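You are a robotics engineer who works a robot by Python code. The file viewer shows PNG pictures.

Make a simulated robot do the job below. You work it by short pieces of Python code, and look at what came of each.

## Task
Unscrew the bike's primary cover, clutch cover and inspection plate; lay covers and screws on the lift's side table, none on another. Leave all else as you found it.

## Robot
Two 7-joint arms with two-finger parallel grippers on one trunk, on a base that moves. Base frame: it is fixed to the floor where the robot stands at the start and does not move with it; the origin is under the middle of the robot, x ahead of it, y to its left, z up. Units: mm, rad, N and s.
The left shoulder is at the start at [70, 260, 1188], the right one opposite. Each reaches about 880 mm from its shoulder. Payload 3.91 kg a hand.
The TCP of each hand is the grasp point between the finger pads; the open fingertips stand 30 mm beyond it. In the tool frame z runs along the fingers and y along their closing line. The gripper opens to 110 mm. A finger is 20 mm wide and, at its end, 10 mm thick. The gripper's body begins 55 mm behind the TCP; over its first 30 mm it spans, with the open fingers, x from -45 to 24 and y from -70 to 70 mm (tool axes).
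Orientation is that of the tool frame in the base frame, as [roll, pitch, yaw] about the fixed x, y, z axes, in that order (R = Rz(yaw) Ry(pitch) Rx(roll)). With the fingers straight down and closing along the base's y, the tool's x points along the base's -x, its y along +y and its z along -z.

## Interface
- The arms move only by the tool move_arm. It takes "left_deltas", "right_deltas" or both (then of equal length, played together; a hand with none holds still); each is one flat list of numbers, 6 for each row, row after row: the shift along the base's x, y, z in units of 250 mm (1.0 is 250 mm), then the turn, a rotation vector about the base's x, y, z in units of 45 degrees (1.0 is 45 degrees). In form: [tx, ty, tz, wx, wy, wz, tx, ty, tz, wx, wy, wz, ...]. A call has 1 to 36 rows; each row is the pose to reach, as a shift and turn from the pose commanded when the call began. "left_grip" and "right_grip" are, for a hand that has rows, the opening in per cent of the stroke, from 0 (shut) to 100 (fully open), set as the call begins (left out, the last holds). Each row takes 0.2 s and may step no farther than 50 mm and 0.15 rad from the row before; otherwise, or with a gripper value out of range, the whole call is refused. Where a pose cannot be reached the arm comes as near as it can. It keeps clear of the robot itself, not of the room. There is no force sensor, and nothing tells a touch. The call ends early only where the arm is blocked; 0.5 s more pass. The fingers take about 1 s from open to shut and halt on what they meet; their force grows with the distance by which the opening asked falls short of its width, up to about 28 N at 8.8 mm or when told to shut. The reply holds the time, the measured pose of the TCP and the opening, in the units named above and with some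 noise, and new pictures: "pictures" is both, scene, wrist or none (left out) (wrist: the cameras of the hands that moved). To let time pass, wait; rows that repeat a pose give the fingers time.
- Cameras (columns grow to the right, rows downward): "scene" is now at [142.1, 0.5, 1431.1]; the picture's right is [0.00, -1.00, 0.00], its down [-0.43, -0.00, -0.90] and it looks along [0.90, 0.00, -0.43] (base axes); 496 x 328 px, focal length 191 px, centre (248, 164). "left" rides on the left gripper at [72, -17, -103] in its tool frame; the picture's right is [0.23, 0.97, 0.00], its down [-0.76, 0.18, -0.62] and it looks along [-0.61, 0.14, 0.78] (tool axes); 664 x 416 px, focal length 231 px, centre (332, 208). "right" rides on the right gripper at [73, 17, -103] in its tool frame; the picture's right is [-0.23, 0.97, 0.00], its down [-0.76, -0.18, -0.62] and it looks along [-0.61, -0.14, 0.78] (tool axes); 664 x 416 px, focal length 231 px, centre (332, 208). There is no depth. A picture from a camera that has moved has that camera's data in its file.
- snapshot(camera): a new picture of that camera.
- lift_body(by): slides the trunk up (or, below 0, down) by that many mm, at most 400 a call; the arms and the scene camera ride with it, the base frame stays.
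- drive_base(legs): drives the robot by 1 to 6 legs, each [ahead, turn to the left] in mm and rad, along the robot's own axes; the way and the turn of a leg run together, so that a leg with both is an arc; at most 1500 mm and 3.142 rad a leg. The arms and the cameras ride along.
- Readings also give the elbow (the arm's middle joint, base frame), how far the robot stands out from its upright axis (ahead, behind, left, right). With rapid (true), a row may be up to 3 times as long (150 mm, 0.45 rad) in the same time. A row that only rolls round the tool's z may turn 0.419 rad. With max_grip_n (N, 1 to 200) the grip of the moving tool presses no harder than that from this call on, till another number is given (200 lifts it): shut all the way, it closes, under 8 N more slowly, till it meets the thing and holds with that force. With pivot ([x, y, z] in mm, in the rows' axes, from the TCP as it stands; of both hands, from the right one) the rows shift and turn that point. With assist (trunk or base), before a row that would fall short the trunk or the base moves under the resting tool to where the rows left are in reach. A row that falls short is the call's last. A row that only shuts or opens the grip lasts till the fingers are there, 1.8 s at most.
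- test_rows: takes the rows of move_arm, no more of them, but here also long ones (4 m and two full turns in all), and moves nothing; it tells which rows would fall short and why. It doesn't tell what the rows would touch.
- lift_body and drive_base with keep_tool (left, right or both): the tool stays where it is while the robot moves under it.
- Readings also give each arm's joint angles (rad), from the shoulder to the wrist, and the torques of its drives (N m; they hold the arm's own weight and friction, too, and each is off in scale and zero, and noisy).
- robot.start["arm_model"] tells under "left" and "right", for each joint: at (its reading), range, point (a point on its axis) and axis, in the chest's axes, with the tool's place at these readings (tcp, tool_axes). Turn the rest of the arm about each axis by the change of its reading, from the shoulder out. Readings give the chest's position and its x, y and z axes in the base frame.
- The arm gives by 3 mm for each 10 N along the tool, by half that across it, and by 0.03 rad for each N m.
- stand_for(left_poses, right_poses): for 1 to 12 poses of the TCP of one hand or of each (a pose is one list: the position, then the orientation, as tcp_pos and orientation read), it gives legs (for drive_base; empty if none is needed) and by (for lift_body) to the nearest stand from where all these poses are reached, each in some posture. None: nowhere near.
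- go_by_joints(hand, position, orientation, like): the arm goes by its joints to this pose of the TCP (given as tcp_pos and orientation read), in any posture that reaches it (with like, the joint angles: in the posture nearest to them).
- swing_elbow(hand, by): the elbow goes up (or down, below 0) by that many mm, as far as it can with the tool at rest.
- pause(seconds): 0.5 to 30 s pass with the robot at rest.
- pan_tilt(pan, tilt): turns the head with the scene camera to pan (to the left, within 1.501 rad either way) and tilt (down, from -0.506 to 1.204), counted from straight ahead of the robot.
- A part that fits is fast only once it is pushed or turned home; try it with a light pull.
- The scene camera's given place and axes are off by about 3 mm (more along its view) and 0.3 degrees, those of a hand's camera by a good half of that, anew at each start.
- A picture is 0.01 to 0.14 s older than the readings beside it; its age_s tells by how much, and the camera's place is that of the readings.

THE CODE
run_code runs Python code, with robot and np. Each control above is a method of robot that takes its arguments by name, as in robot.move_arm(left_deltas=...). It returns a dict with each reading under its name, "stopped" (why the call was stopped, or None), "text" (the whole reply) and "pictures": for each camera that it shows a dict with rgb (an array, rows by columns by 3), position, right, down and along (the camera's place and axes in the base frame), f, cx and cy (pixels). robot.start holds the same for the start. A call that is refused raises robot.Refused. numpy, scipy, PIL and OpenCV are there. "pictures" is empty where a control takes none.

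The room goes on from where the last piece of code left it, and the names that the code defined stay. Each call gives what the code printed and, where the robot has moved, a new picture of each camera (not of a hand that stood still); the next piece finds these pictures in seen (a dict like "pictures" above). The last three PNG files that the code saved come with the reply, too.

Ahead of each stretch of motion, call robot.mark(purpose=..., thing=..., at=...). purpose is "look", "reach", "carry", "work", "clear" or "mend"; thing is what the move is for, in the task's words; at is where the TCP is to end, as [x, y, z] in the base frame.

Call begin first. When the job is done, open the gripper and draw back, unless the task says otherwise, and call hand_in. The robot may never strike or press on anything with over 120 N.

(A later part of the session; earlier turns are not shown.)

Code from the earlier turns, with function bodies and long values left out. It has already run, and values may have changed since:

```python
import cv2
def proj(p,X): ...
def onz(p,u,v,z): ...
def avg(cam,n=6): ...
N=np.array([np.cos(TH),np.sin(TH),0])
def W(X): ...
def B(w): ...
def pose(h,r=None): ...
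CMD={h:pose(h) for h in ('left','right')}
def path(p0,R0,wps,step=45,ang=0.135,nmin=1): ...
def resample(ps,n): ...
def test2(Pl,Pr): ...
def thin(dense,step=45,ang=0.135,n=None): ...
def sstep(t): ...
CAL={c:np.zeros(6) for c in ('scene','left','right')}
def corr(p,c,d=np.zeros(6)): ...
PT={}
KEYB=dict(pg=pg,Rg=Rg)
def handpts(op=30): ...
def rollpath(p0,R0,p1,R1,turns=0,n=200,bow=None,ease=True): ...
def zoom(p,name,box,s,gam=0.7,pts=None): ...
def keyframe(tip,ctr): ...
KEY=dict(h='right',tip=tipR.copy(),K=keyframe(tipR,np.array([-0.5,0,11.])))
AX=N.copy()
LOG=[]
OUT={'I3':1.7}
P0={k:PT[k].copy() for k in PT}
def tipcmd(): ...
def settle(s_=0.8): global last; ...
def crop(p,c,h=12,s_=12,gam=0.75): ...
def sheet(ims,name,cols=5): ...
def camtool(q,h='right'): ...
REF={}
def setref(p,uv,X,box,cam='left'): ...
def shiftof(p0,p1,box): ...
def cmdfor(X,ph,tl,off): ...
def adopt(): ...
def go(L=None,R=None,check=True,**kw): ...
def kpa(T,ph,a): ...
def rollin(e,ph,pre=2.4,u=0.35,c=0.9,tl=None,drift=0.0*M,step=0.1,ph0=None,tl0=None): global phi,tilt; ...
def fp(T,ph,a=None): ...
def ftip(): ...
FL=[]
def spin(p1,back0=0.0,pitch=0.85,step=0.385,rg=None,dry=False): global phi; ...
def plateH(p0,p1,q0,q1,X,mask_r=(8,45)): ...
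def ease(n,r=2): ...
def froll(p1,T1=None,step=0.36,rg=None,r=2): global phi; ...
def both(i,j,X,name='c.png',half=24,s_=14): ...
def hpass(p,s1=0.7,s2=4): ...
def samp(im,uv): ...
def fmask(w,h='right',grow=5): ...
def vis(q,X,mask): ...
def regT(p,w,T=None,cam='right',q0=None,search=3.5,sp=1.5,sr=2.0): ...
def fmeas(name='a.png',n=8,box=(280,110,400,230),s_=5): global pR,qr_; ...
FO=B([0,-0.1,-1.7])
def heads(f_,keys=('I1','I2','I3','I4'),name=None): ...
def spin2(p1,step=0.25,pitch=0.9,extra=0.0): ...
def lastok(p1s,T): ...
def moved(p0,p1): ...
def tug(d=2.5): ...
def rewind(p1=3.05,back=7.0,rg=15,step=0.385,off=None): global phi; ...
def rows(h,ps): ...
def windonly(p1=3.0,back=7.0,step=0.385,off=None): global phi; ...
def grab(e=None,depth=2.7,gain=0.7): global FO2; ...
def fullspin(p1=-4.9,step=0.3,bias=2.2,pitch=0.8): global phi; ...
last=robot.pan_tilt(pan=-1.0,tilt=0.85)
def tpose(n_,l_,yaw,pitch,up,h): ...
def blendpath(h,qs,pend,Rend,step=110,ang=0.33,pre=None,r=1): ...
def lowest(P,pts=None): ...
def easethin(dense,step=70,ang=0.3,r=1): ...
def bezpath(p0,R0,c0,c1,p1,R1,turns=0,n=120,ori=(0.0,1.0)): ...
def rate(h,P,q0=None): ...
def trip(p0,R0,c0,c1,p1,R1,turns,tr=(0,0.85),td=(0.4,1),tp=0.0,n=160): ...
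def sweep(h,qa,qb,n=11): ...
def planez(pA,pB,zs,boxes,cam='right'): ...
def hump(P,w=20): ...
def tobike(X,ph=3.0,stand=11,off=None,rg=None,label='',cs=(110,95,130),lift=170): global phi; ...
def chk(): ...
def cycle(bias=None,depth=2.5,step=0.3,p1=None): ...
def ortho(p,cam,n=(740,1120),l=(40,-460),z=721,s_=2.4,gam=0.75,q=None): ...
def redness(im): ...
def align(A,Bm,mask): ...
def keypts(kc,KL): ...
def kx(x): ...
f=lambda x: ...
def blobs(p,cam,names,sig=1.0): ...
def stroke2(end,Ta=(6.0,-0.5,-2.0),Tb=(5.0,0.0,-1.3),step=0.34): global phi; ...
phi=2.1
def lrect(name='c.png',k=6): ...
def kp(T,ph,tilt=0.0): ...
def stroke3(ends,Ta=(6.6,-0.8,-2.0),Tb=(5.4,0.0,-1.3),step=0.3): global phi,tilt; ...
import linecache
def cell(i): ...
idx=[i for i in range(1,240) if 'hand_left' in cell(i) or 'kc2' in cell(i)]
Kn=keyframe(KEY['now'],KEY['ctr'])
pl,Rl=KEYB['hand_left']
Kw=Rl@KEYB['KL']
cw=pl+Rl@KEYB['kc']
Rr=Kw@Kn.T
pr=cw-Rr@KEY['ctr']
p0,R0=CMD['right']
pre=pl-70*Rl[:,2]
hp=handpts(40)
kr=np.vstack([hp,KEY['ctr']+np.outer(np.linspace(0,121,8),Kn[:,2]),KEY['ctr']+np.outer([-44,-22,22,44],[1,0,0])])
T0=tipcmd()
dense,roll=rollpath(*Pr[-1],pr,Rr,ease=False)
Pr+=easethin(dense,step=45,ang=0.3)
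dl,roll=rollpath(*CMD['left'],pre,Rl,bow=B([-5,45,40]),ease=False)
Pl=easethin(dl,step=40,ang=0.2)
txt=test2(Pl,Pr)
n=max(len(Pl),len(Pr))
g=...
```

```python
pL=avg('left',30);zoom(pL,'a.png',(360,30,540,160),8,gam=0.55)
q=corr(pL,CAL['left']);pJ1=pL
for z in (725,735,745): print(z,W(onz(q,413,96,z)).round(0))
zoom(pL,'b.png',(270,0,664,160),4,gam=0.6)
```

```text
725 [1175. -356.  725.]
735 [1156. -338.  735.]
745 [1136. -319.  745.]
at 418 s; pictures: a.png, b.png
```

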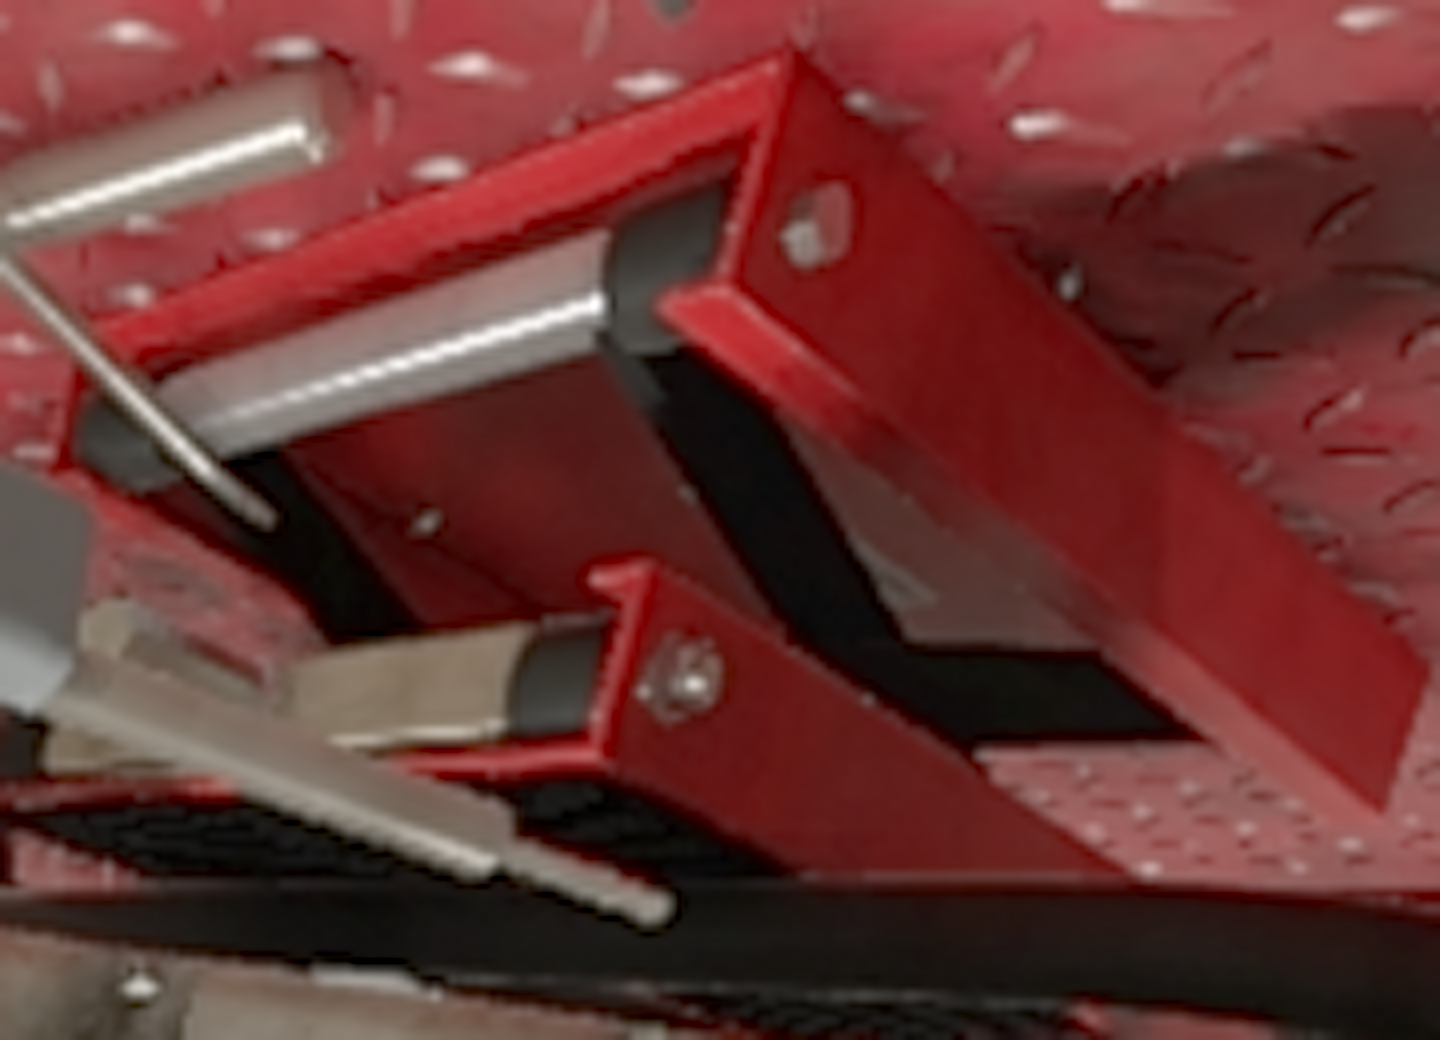

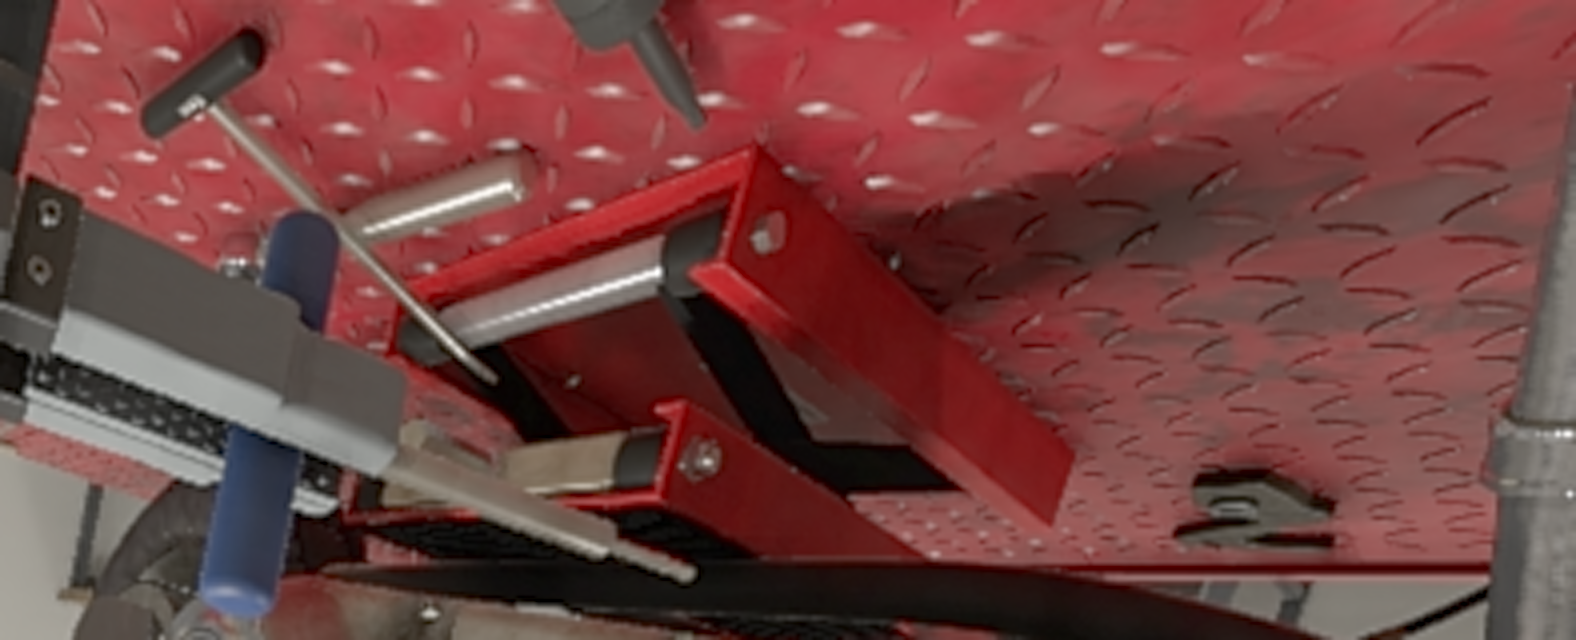

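```python
cA=onz(q,360+425/8,30+521/8,728);cB=onz(q,360+1068/8,30+285/8,724);print(W(cA).round(0),W(cB).round(0))
pics=[]
for L_ in LOG:
    for c in L_['V']: pics.append((L_['t'],c,L_['V'][c]))
for f_ in FL: pics.append((f_['t'],'right',f_['p']))
def viewsof(X,t0,t1,k=6,cam=None):
    out=[];seenp=[]
    for t,c,p in sorted(pics,key=lambda x:x[0]):
        if not t0<=t<=t1 or (cam and c!=cam): continue
        qq=corr(p,CAL[c]);d=X-qq['position']
        if d@qq['along']<50: continue
        u,v=proj(qq,X)
        if not(8<u<656 and 8<v<215): continue
        if any(np.linalg.norm(qq['position']-s_)<25 for s_ in seenp): continue
        seenp.append(qq['position']);out.append((t,c,p,(u,v),W(qq['position']).round(0)))
    return out
for nm,X in (('a.png',cA),('b.png',cB)):
    ims=[]
    for vs in (viewsof(X,0,355),viewsof(X,361,999)):
        for t,c,p,u,cp in vs[:12]:
            im=crop(p,u,16,8,gam=0.55);cv2.putText(im,'%d %s'%(t,c[0]),(3,18),0,0.6,(0,255,0),2);cv2.circle(im,(128,128),28,(0,255,0),1);ims.append(im);print(nm,t,c,cp)
    sheet(ims,nm,6)
```

```text
[1164. -347.  728.] [1125. -124.  724.]
a.png 61.8 right [ 750.  -91. 1093.]
a.png 65.2 right [ 747.  -10. 1026.]
a.png 71.2 right [ 745. -140. 1059.]
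a.png 140.8 right [ 749.  -62. 1010.]
a.png 145.5 right [748. -88. 930.]
a.png 148.7 right [ 743. -172. 1060.]
a.png 158.3 right [ 751. -195. 1052.]
a.png 193.6 right [ 743. -239. 1075.]
a.png 199.9 right [ 746. -133. 1034.]
a.png 222.1 right [ 846. -159. 1065.]
a.png 244.7 right [843. -61. 960.]
a.png 257.0 right [842. -23. 965.]
a.png 405.0 right [ 744.  -74. 1010.]
a.png 410.1 right [745. -86. 970.]
a.png 414.4 right [ 750. -166. 1068.]
b.png 59.1 right [ 746.  -40. 1082.]
b.png 65.2 right [ 747.  -10. 1026.]
b.png 71.2 right [ 745. -140. 1059.]
b.png 131.9 right [ 749.  -81. 1047.]
b.png 140.8 right [ 749.  -62. 1010.]
b.png 158.3 right [ 751. -195. 1052.]
b.png 199.9 right [ 746. -133. 1034.]
b.png 230.9 right [ 841. -223.  983.]
b.png 239.2 right [ 834.  -73. 1026.]
b.png 380.6 right [ 732. -106. 1029.]
b.png 405.0 right [ 744.  -74. 1010.]
at 418 s; pictures: a.png, b.png
```

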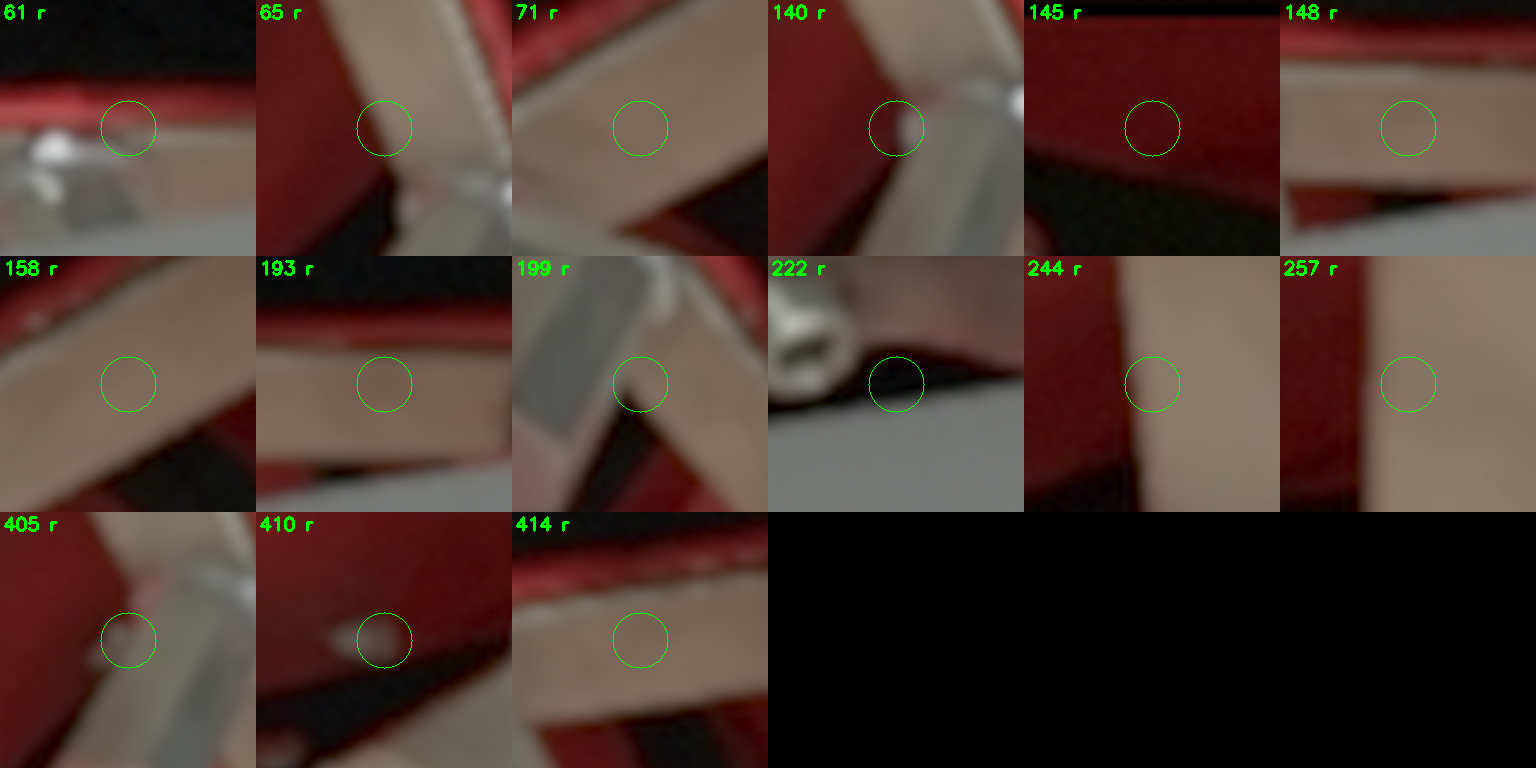

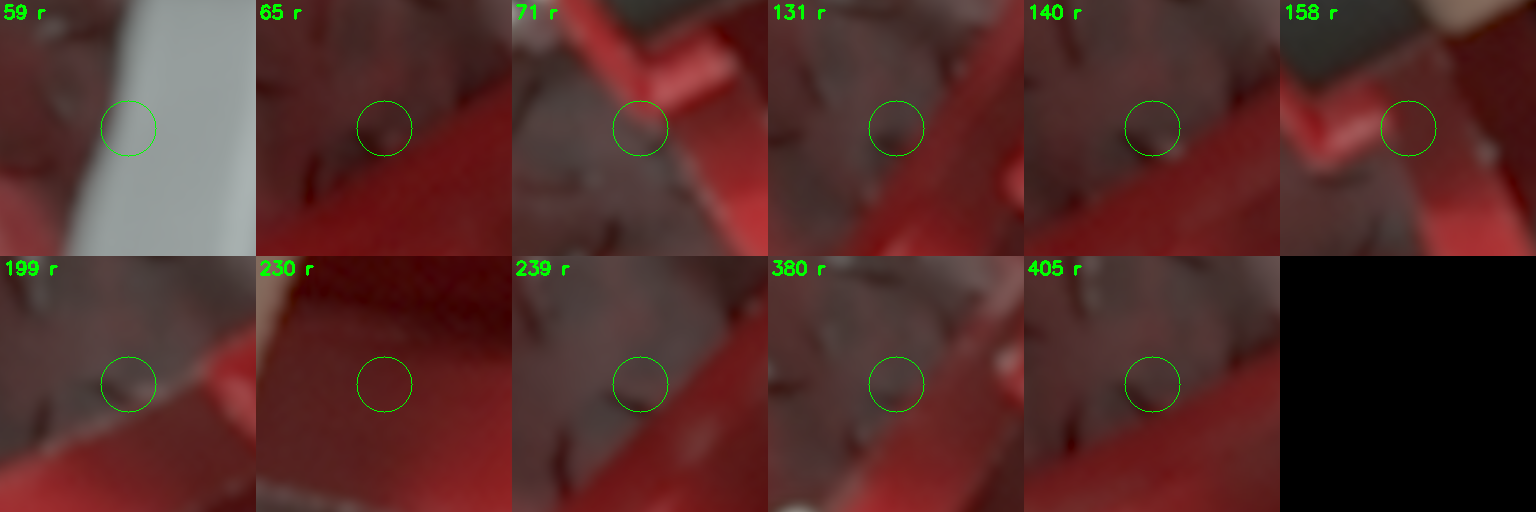

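```python
I1obs=[(q,360+425/8,30+521/8)]
pl2=pl-2.5*Kw[:,2]-B([1.0,1.0,0])
robot.mark(purpose='reach',thing='3 mm key, with the left hand',at=pl2.tolist())
go(L=path(*CMD['left'],[(pl2-18*Rl[:,2],Rl),(pl2,Rl)],step=28),quiet=True)
go(L=[CMD['left']],lg=0,quiet=True);print(last['left_gripper_width'])
assert 13<last['left_gripper_width']<18
robot.mark(purpose='clear',thing='3 mm key',at=(CMD['right'][0]-35*CMD['right'][1][:,2]).tolist())
go(R=[CMD['right']],rg=28,quiet=True)
pr0,Rr0=CMD['right'];pw=pl2+B([52,73,61])
CUR='I2'
pe,Re=fp(PT['I2']-11*AX+FO,2.95)
Pr=[(pr0-18*Rr0[:,2],Rr0),(pr0-40*Rr0[:,2],Rr0)]
for turns in (0,1):
    dense,roll=rollpath(*Pr[-1],pe-20*AX,Re,turns=turns,bow=B([-15,-35,-10]));print(roll)
    if roll>0: break
Pr+=thin(dense,step=40,ang=0.3)+[(pe-8*AX,Re),(pe,Re)]
Pl=[CMD['left']]*3+[(pl2+(pw-pl2)*sstep(t),Rl) for t in (0.2,0.4,0.6,0.8,1)]
Pl+=[Pl[-1]]*(len(Pr)-len(Pl))
kpts=np.vstack([hp,KEYB['kc']+np.outer(np.linspace(0,121,8),KEYB['KL'][:,2]),KEYB['kc']+np.outer([-44,44],KEYB['KL'][:,0])])
print([round(np.min(np.linalg.norm((a[0]+kpts@a[1].T)[:,None]-(b[0]+hp@b[1].T)[None],axis=2))) for a,b in zip(Pl,Pr)])
print(test2(Pl,Pr),rate('right',Pr))
```

```text
15.7
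-3.1224179434245283
3.160767363755058
[14, 21, 9, 17, 45, 81, 113, 100, 94, 83, 82, 97, 101, 104, 106]
every row is in reach {'n': 15, 'err': np.float64(0.0), 'marg': np.float64(0.17), 'travel': np.float64(3.8), 'maxstep': np.float64(0.34), 'q': array([ 0.46, -0.02, -0.53,  1.69,  0.59, -0.56,  2.85])}
at 421 s; pictures: scene, right, left
```

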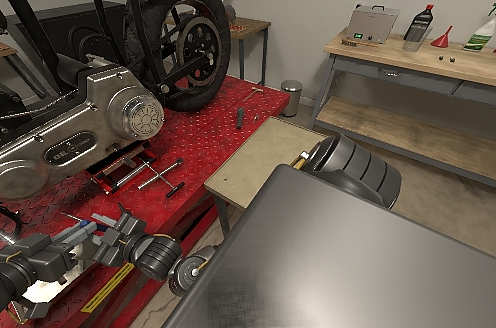

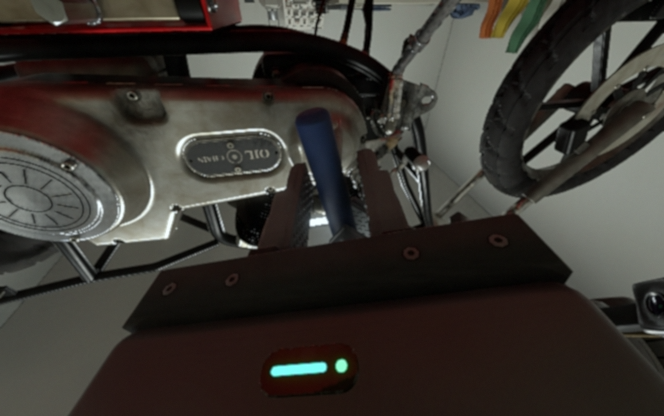

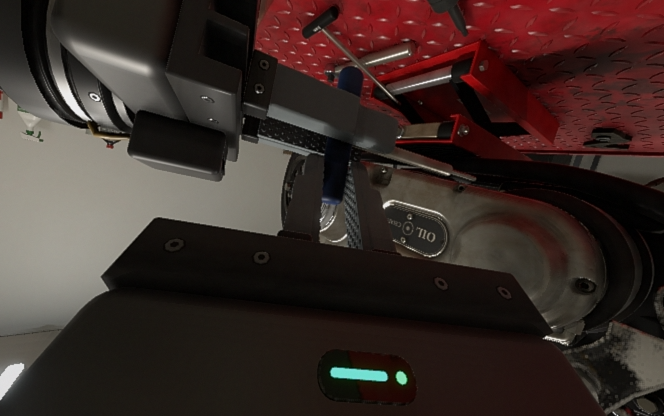

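```python
pJ2=avg('left',24)
Pr=[(pr0-18*Rr0[:,2],Rr0),(pr0-42*Rr0[:,2],Rr0)]
p1=Pr[-1][0]
dense,roll=trip(p1,Rr0,p1+B([-15,-55,-5]),pe-70*AX,pe,Re,1,tr=(0,0.9),td=(0,0.7));print(roll)
Pr+=easethin(dense,step=35,ang=0.3)
Pl=[CMD['left']]*2+[(pl2+(pw-pl2)*sstep(t),Rl) for t in (0.2,0.4,0.6,0.8,1)]
Pl+=[Pl[-1]]*(len(Pr)-len(Pl))
g=[round(np.min(np.linalg.norm((a[0]+kpts@a[1].T)[:,None]-(b[0]+hp@b[1].T)[None],axis=2))) for a,b in zip(Pl,Pr)];print(g)
txt=test2(Pl,Pr);print(txt,rate('right',Pr))
assert min(g[1:])>18 and 'would' not in txt
robot.mark(purpose='reach',thing='bottom screw of the inspection plate',at=pe.tolist())
go(L=Pl,R=Pr,rg=15,rapid=True);settle(0.5);phi=2.95
REF.pop('left',None)
e=fmeas('a.png');print(heads(FL[-1],('I2','I4')))
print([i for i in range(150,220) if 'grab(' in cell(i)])
```

```text
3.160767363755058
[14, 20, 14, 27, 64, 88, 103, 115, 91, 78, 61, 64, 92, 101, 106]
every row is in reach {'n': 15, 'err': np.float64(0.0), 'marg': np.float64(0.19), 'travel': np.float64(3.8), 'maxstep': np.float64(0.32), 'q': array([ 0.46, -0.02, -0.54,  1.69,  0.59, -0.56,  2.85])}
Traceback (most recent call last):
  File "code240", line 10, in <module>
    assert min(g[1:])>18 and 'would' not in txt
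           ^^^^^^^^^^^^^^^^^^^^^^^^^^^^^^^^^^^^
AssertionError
at 421 s; pictures: scene
```

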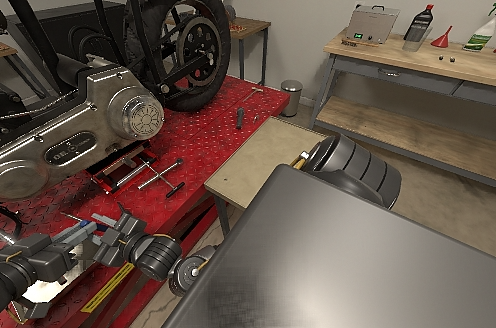

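```python
Pr=[(pr0-20*Rr0[:,2],Rr0),(pr0-50*Rr0[:,2],Rr0)]
p1=Pr[-1][0]
dense,roll=trip(p1,Rr0,p1+B([-15,-55,-5]),pe-70*AX,pe,Re,1,tr=(0.08,0.9),td=(0.05,0.7))
Pr+=easethin(dense,step=35,ang=0.3)
Pl=[CMD['left']]*2+[(pl2+(pw-pl2)*sstep(t),Rl) for t in (0.2,0.4,0.6,0.8,1)]
Pl+=[Pl[-1]]*(len(Pr)-len(Pl))
hr=handpts(28);hl=np.vstack([handpts(16),KEYB['kc']+np.outer(np.linspace(0,121,8),KEYB['KL'][:,2]),KEYB['kc']+np.outer([-44,-22,22,44],KEYB['KL'][:,0])])
g=[round(np.min(np.linalg.norm((a[0]+hl@a[1].T)[:,None]-(b[0]+hr@b[1].T)[None],axis=2))) for a,b in zip(Pl,Pr)];print(g)
txt=test2(Pl,Pr);print(txt,rate('right',Pr))
assert min(g[1:])>18 and 'would' not in txt
robot.mark(purpose='reach',thing='bottom screw of the inspection plate',at=pe.tolist())
go(L=Pl[:2],R=Pr[:2],rapid=True,quiet=True) if False else None
go(L=Pl,R=Pr,rapid=True);settle(0.5);phi=2.95
REF.pop('left',None)
e=fmeas('a.png');print(heads(FL[-1],('I2','I4')))
idx=[i for i in range(150,220) if 'grab(' in cell(i)];print(idx)
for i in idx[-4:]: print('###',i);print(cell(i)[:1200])
```

```text
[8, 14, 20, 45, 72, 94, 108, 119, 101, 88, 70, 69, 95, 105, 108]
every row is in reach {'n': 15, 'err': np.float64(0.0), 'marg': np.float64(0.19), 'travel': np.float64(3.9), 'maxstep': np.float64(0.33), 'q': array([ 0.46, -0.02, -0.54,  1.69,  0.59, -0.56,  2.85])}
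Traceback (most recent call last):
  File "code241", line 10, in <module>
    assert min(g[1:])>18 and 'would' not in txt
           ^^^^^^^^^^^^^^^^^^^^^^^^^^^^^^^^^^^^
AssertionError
at 421 s; pictures: scene
```

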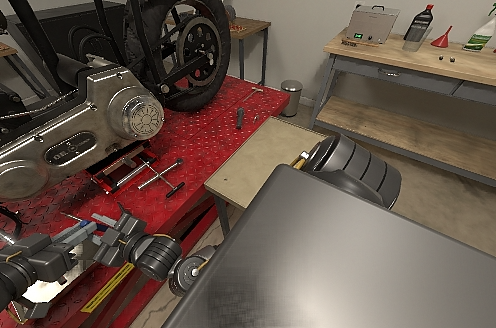

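```python
robot.mark(purpose='reach',thing='bottom screw of the inspection plate',at=pe.tolist())
go(L=Pl,R=Pr,rapid=True);settle(0.5);phi=2.95
REF.pop('left',None)
e=fmeas('a.png');print(heads(FL[-1],('I2','I4')))
idx=[i for i in range(150,220) if 'grab(' in cell(i)];print(idx)
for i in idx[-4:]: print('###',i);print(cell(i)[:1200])
```

```text
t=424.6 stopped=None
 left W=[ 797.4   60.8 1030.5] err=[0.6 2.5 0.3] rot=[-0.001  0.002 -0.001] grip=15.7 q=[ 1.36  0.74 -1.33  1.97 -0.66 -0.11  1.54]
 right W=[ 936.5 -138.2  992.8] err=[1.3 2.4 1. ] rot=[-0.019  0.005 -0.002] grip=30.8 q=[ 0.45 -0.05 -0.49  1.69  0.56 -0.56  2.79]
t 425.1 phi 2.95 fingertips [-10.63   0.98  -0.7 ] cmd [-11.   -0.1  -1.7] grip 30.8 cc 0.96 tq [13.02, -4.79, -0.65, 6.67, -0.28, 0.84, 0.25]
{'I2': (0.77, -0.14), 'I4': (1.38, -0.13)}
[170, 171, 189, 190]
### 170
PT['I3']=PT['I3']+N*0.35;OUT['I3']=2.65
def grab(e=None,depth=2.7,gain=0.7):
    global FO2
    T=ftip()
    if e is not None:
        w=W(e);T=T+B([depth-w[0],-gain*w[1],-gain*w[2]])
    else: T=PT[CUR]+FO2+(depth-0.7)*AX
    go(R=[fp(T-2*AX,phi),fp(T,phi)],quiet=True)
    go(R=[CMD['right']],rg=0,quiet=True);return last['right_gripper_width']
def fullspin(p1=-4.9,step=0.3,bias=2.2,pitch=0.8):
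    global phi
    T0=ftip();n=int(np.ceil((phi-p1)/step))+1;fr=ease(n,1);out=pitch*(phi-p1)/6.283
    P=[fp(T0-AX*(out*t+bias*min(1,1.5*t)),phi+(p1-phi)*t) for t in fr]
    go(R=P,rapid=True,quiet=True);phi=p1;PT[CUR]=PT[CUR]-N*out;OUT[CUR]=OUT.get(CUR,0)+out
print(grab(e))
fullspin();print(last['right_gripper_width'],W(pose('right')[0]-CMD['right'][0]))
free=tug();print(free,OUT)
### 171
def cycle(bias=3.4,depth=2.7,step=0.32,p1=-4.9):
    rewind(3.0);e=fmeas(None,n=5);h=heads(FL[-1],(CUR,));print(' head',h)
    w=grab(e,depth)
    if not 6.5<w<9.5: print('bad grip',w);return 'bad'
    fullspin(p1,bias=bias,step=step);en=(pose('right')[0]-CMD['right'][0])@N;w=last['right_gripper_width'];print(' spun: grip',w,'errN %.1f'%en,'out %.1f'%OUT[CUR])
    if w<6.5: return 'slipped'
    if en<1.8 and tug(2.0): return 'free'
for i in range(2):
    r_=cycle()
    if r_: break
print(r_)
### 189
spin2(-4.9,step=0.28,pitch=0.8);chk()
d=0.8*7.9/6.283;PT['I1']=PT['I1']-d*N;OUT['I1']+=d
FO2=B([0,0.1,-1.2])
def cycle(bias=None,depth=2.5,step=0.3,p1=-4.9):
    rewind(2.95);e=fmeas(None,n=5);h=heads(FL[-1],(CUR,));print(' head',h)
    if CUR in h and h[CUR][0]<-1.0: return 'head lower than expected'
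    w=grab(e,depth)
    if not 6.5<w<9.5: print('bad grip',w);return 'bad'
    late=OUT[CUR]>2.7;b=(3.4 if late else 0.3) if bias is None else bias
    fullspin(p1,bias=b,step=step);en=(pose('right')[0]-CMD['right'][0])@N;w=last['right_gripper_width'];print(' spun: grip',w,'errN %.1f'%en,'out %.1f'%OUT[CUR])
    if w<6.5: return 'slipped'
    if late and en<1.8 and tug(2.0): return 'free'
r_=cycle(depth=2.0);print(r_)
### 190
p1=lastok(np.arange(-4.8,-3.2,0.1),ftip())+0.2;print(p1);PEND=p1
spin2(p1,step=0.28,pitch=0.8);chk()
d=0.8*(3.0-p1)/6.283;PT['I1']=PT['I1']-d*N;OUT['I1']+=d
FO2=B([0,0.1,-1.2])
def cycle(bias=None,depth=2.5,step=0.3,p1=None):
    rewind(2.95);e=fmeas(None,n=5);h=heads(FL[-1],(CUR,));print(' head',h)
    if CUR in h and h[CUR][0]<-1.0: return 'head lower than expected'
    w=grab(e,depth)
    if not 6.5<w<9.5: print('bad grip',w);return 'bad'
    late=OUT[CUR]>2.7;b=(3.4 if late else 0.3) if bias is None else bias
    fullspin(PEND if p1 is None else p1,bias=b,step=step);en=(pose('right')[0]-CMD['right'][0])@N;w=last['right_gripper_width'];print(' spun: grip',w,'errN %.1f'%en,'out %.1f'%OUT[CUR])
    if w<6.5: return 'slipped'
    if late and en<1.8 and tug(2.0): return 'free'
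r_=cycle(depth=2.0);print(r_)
at 425 s; pictures: scene, right, left, a.png
```

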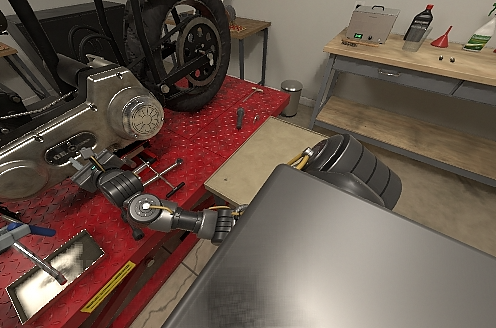

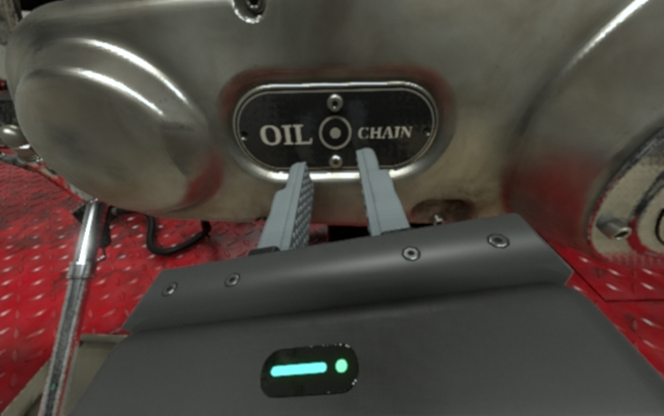

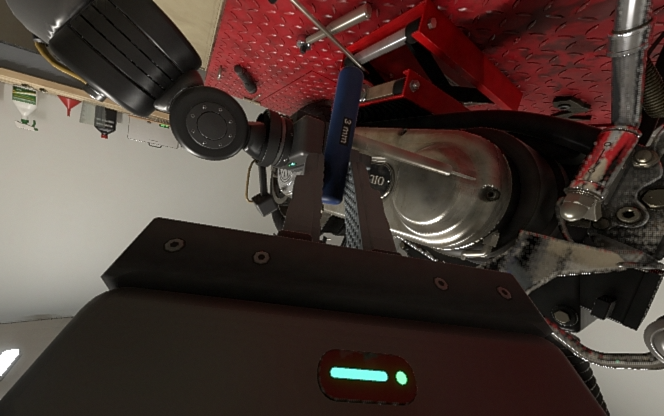

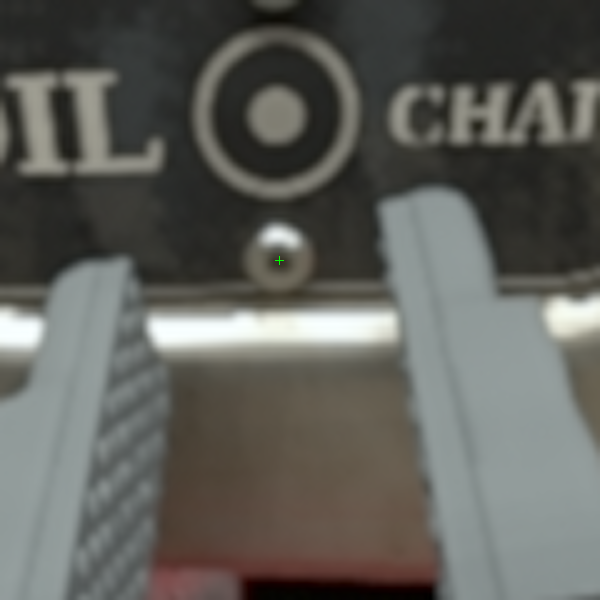

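```python
T=ftip()+B([2.5-W(e)[0],-0.7*W(e)[1],-0.7*W(e)[2]])
go(R=[fp(T-d*AX,phi) for d in (6,2,0,0)],quiet=True,rg=14)
robot.mark(purpose='work',thing='bottom screw of the inspection plate',at=CMD['right'][0].tolist())
go(R=[CMD['right']],rg=0,quiet=True);e=fmeas(None,n=5)
assert 6.8<last['right_gripper_width']<9
PEND=lastok(np.arange(-4.9,-2.5,0.1),ftip())+0.2;print(PEND)
for p1 in (2.2,0.3,-1.9,PEND):
    p0_=phi;spin2(p1,step=0.22 if p1>0 else 0.26,pitch=0.6 if p1>0 else 0.8)
    d=0.8*(p0_-p1)/6.283;PT[CUR]=PT[CUR]-d*N;OUT[CUR]+=d
    if not chk(): break
print(OUT)
```

```text
t 426.8 phi 2.95 fingertips [ 0.53 -0.19  0.4 ] cmd [ 2.1 -0.8 -1.2] grip 7.3 cc 0.96 tq [14.55, -5.75, -0.76, 6.33, -0.37, 0.98, 0.25]
-4.7
phi 2.20 grip 7.2 err [-2.5  7.6  4.8] tq [11.61, 1.99, 4.66, 2.69, 3.48, -0.27, 0.09]
{'I3': 4.6617778131465855, 'I2': 0.6454957822696165, 'I4': 0.7, 'I1': np.float64(4.299801050453605)}
at 428 s; pictures: scene, right
```

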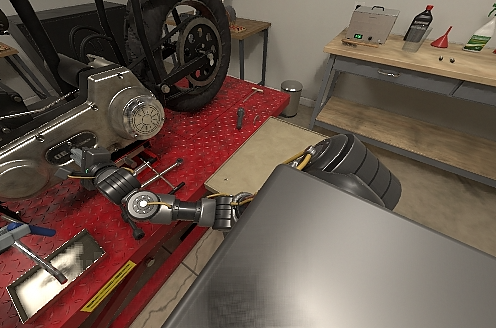

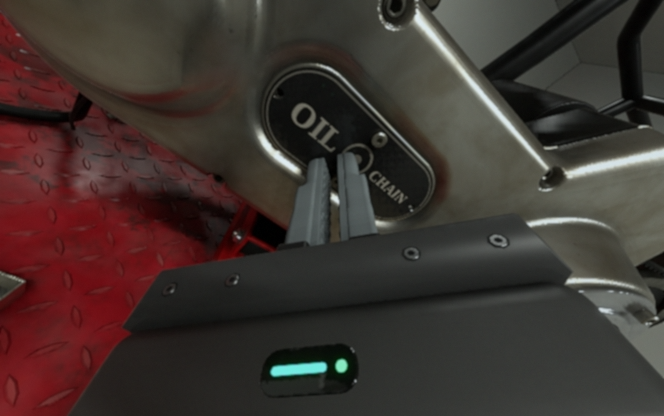

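```python
e=fmeas('a.png',n=16,box=(270,110,410,230),s_=7)
for f_ in FL:
    pt,Rt=camtool(f_['q']);x=pt+Rt@np.array([-0.8,-0.8,30])
    print(f_['t'],f_['cur'],round(f_['phi'],2),f_.get('w'),W(x-P0[f_['cur']]).round(1),'axis',W(Rt[:,2])[1:].round(3))
```

```text
t 428.3 phi 2.20 fingertips [0.35 6.58 4.77] cmd [ 2.2 -0.8 -1.2] grip 7.2 cc 0.94 tq [11.61, 1.99, 4.66, 2.69, 3.48, -0.27, 0.09]
222.1 I2 3.2 20 [ 2.   0.1 -1. ] axis [ 0.001 -0.005]
222.6 I2 3.2 7.5 [ 2.  -0.2 -1. ] axis [-0.    -0.005]
227.0 I2 -3.08 0 [-2.  -0.6 -0.1] axis [-0.004 -0.004]
228.1 I2 -3.08 20.2 [0.1 0.1 0. ] axis [-0.005 -0.004]
230.9 I2 -1.57 17.3 [ -0.4 -13.3   6.8] axis [-0.033  0.018]
232.2 I2 -1.57 17.8 [ -1.  -13.1   6.9] axis [-0.035  0.03 ]
234.6 I2 -1.57 20 [-13.  -18.2   8. ] axis [ 0.002 -0.003]
236.1 I2 -1.3 26.1 [-11.2   1.3  -0.9] axis [ 0.002 -0.002]
239.2 I2 1.84 26.1 [-11.5   0.9  -0.8] axis [-0.001 -0.003]
241.3 I2 3.05 20.0 [ 2.  -0.9  0.8] axis [ 0.002 -0.002]
244.7 I2 0.9 0.1 [ 0.3 16.9  1. ] axis [0.032 0.005]
247.6 I2 0.9 26.0 [-11.2   1.6  -0.2] axis [-0.004  0.   ]
251.2 I3 3.05 20.0 [-9.2 -0.1 -1.3] axis [-0.    -0.005]
252.8 I3 3.05 14.7 [-0.2 -0.4  0.5] axis [ 0.001 -0.004]
253.5 I3 3.05 7.8 [-0.1 -0.1  0.5] axis [ 0.001 -0.002]
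254.7 I3 2.45 7.6 [-0.3  0.2  0.4] axis [-0.005 -0.003]
257.0 I3 0.7 7.6 [-1.1  1.5 -1.3] axis [ 0.001 -0.002]
259.1 I3 -1.2 7.6 [-1.2 -0.3 -0.8] axis [ 0.003 -0.003]
261.3 I3 -3.1 7.6 [-1.4 -0.2  0.2] axis [-0.002 -0.002]
262.0 I3 -3.1 7.6 [-1.4 -0.2  0.2] axis [-0.    -0.003]
271.3 I3 3.0 16.6 [-7.2 -1.1 -0.5] axis [ 0.001 -0.006]
285.8 I3 3.0 16.8 [-7.8 -0.3  0.2] axis [ 0.    -0.007]
308.2 I1 3.0 17.7 [-10.5  -0.2  -0.6] axis [-0.002 -0.003]
309.1 I1 3.0 17.7 [-0.2 -0.4  0.1] axis [-0.003 -0.004]
309.9 I1 3.0 7.3 [-0.3 -0.1  0.2] axis [-0.003 -0.002]
311.2 I1 2.45 7.4 [-0.4 -0.7 -0.7] axis [-0.003 -0.003]
319.0 I1 -3.1 7.3 [-0.8 -0.2 -0.9] axis [ 0.    -0.009]
326.6 I1 2.95 16.7 [-6.1  0.3  0. ] axis [-0.003 -0.005]
339.7 I1 2.95 16.7 [-7.  -0.3 -0.6] axis [ 0.002 -0.007]
352.1 I1 2.95 16.8 [-8.  -0.2 -0.6] axis [ 0.001 -0.006]
365.6 I1 2.95 16.9 [-9.1 -0.4 -0.4] axis [-0.004 -0.004]
425.1 I2 2.95 30.8 [-11.3   1.   -0.7] axis [-0.004 -0.006]
426.8 I2 2.95 7.3 [-0.1 -0.2  0.4] axis [-0.    -0.003]
428.3 I2 2.2 7.2 [-0.4  6.6  4.8] axis [0.015 0.009]
at 428 s; pictures: a.png
```

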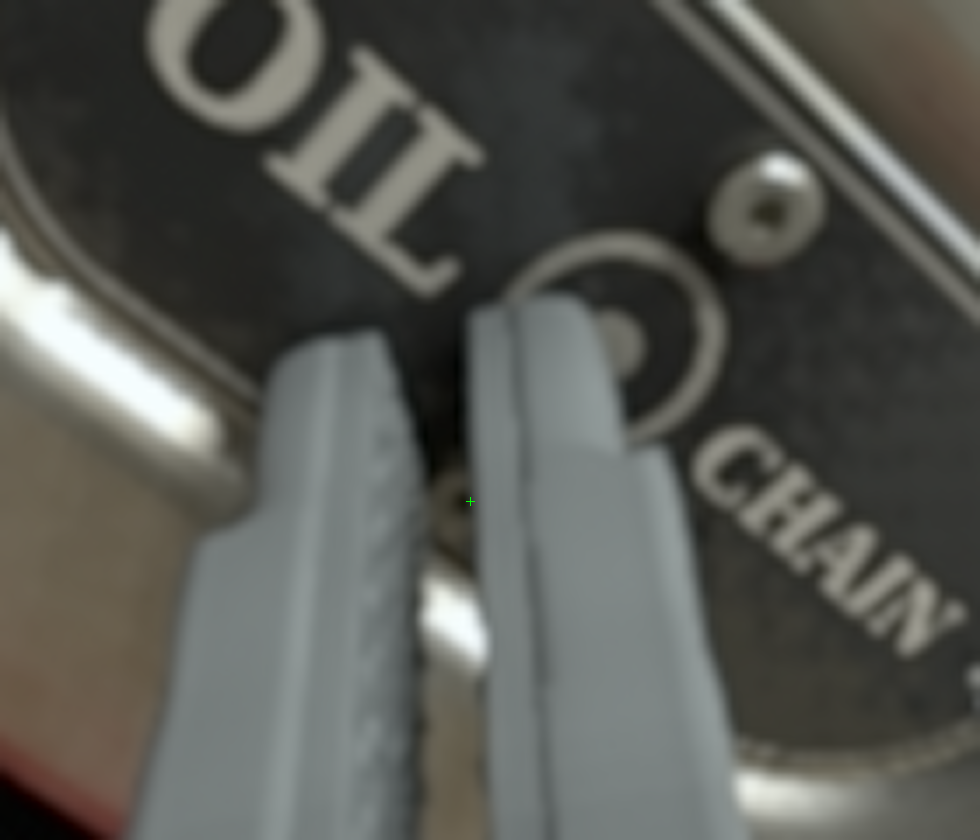

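```python
robot.mark(purpose='mend',thing='bottom screw of the inspection plate',at=CMD['right'][0].tolist())
T0=ftip();T1=T0+B([-1.5,6.3,5.0])
go(R=[fp(T0+(T1-T0)*t,phi) for t in (0.35,0.7,1)],quiet=True);chk()
go(R=[fp(T1-1.0*AX,phi),fp(T1-2.5*AX,phi),fp(T1-5*AX,phi),fp(T1-8*AX,phi)],rg=14,quiet=True)
Th=PT[CUR]+B([-6,-0.6,-1.5])
go(R=[fp(T1-8*AX+(Th-T1+8*AX)*t,phi) for t in (0.5,1,1)],quiet=True);settle(0.5)
e=fmeas('a.png',n=12,box=(270,110,410,230),s_=7);print(heads(FL[-1],('I2','I4')))
```

```text
phi 2.20 grip 7.2 err [-0.8  1.7  0.1] tq [15.47, -3.48, 2.43, 6.41, 1.11, 1.05, 0.23]
t 431.7 phi 2.20 fingertips [-0.57  4.67  7.81] cmd [-6.  -0.6 -1.5] grip 14.5 cc 0.98 tq [4.81, 0.94, 1.61, 2.94, 3.22, -1.29, 0.18]
{'I2': (1.24, 0.71), 'I4': (1.29, -0.26)}
at 432 s; pictures: scene, right, a.png
```

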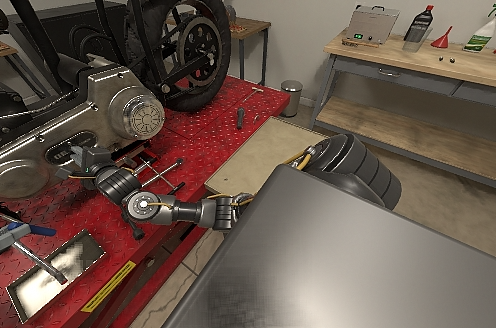

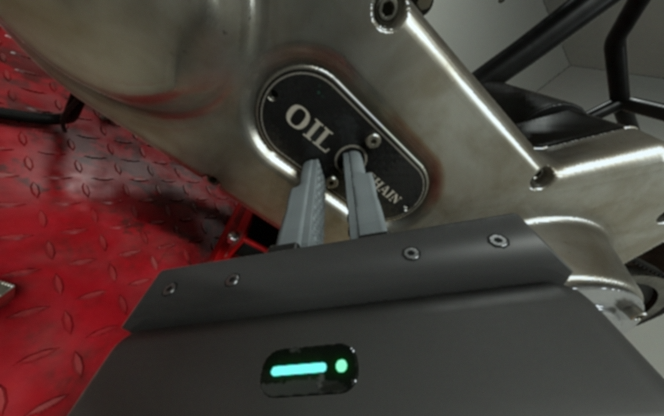

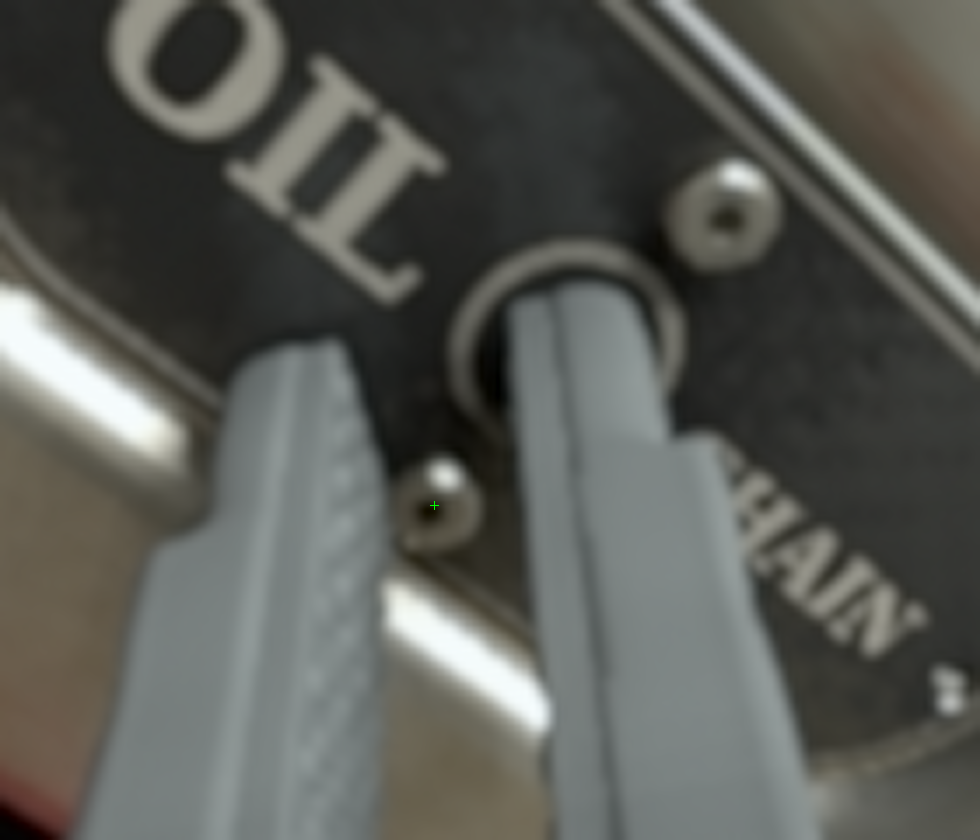

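```python
T0=ftip();Tn=PT[CUR]+B([-1.5,4.0,6.8]);xt=CMD['right'][1][:,0]
go(R=[fp(T0+(Tn-T0)*t,phi) for t in (0.4,0.8,1)]+[fp(Tn+xt*d-AX*b,phi+a) for d,b,a in ((2,0,0.03),(4,0.5,0.06),(6,1.5,0.08),(7,3,0.08))],quiet=True);phi+=0.08
settle(0.5);chk()
e=fmeas('a.png',n=8,box=(270,110,410,230),s_=7)
```

```text
phi 2.28 grip 15.2 err [0.6 1.7 0.2] tq [14.16, -4.94, 0.44, 6.31, -0.19, 0.85, 0.28]
t 434.0 phi 2.28 fingertips [-3.96  9.43 12.19] cmd [-4.5  9.7 10.9] grip 15.2 cc 0.97 tq [14.16, -4.94, 0.44, 6.31, -0.19, 0.85, 0.28]
at 434 s; pictures: scene, right, a.png
```

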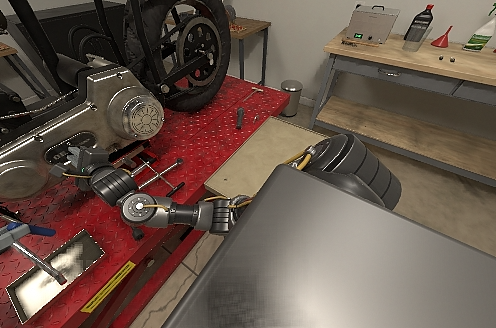

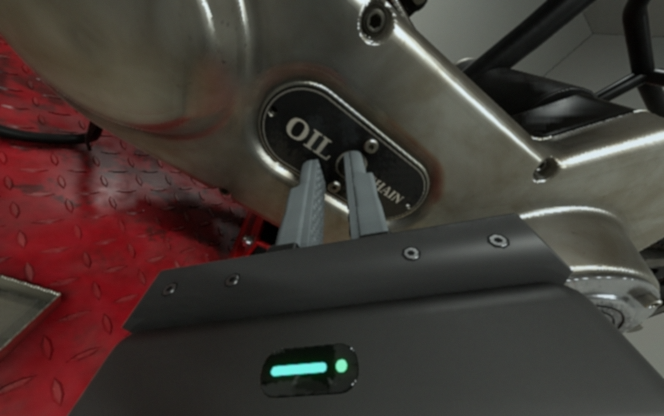

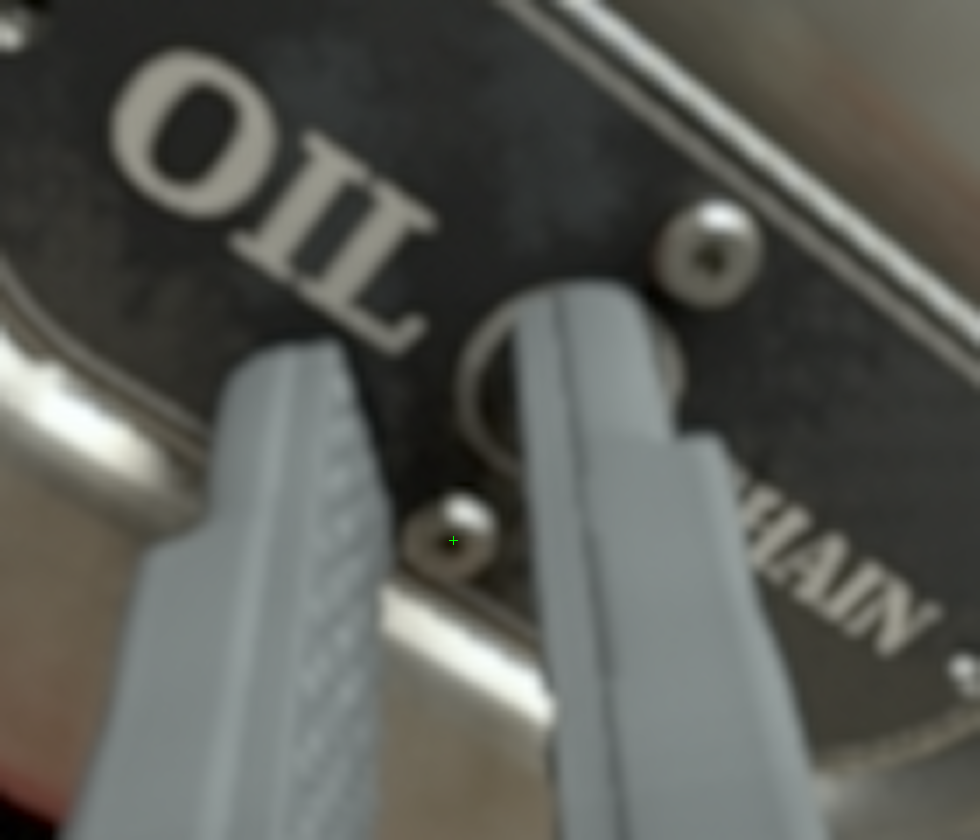

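```python
T0=ftip();Th=PT[CUR]+B([-5.5,0.2,-1.2])
robot.mark(purpose='reach',thing='bottom screw of the inspection plate',at=fp(Th,phi)[0].tolist())
go(R=[fp(T0-2*AX,phi),fp((T0+Th)/2-2*AX,phi),fp(Th-AX,phi),fp(Th+2*AX,phi),fp(Th+5*AX,phi),fp(Th+6.8*AX,phi),fp(Th+6.8*AX,phi)],quiet=True);settle(0.5)
e=fmeas('a.png',n=12,box=(270,110,410,230),s_=7);chk()
```

```text
t 435.9 phi 2.28 fingertips [-0.08  0.52  0.31] cmd [ 1.3  0.2 -1.2] grip 15.3 cc 0.95 tq [15.09, -4.55, 0.49, 6.61, -0.3, 1.0, 0.27]
phi 2.28 grip 15.3 err [-1.8  1.   1.3] tq [15.09, -4.55, 0.49, 6.61, -0.3, 1.0, 0.27]
at 436 s; pictures: scene, right, a.png
```

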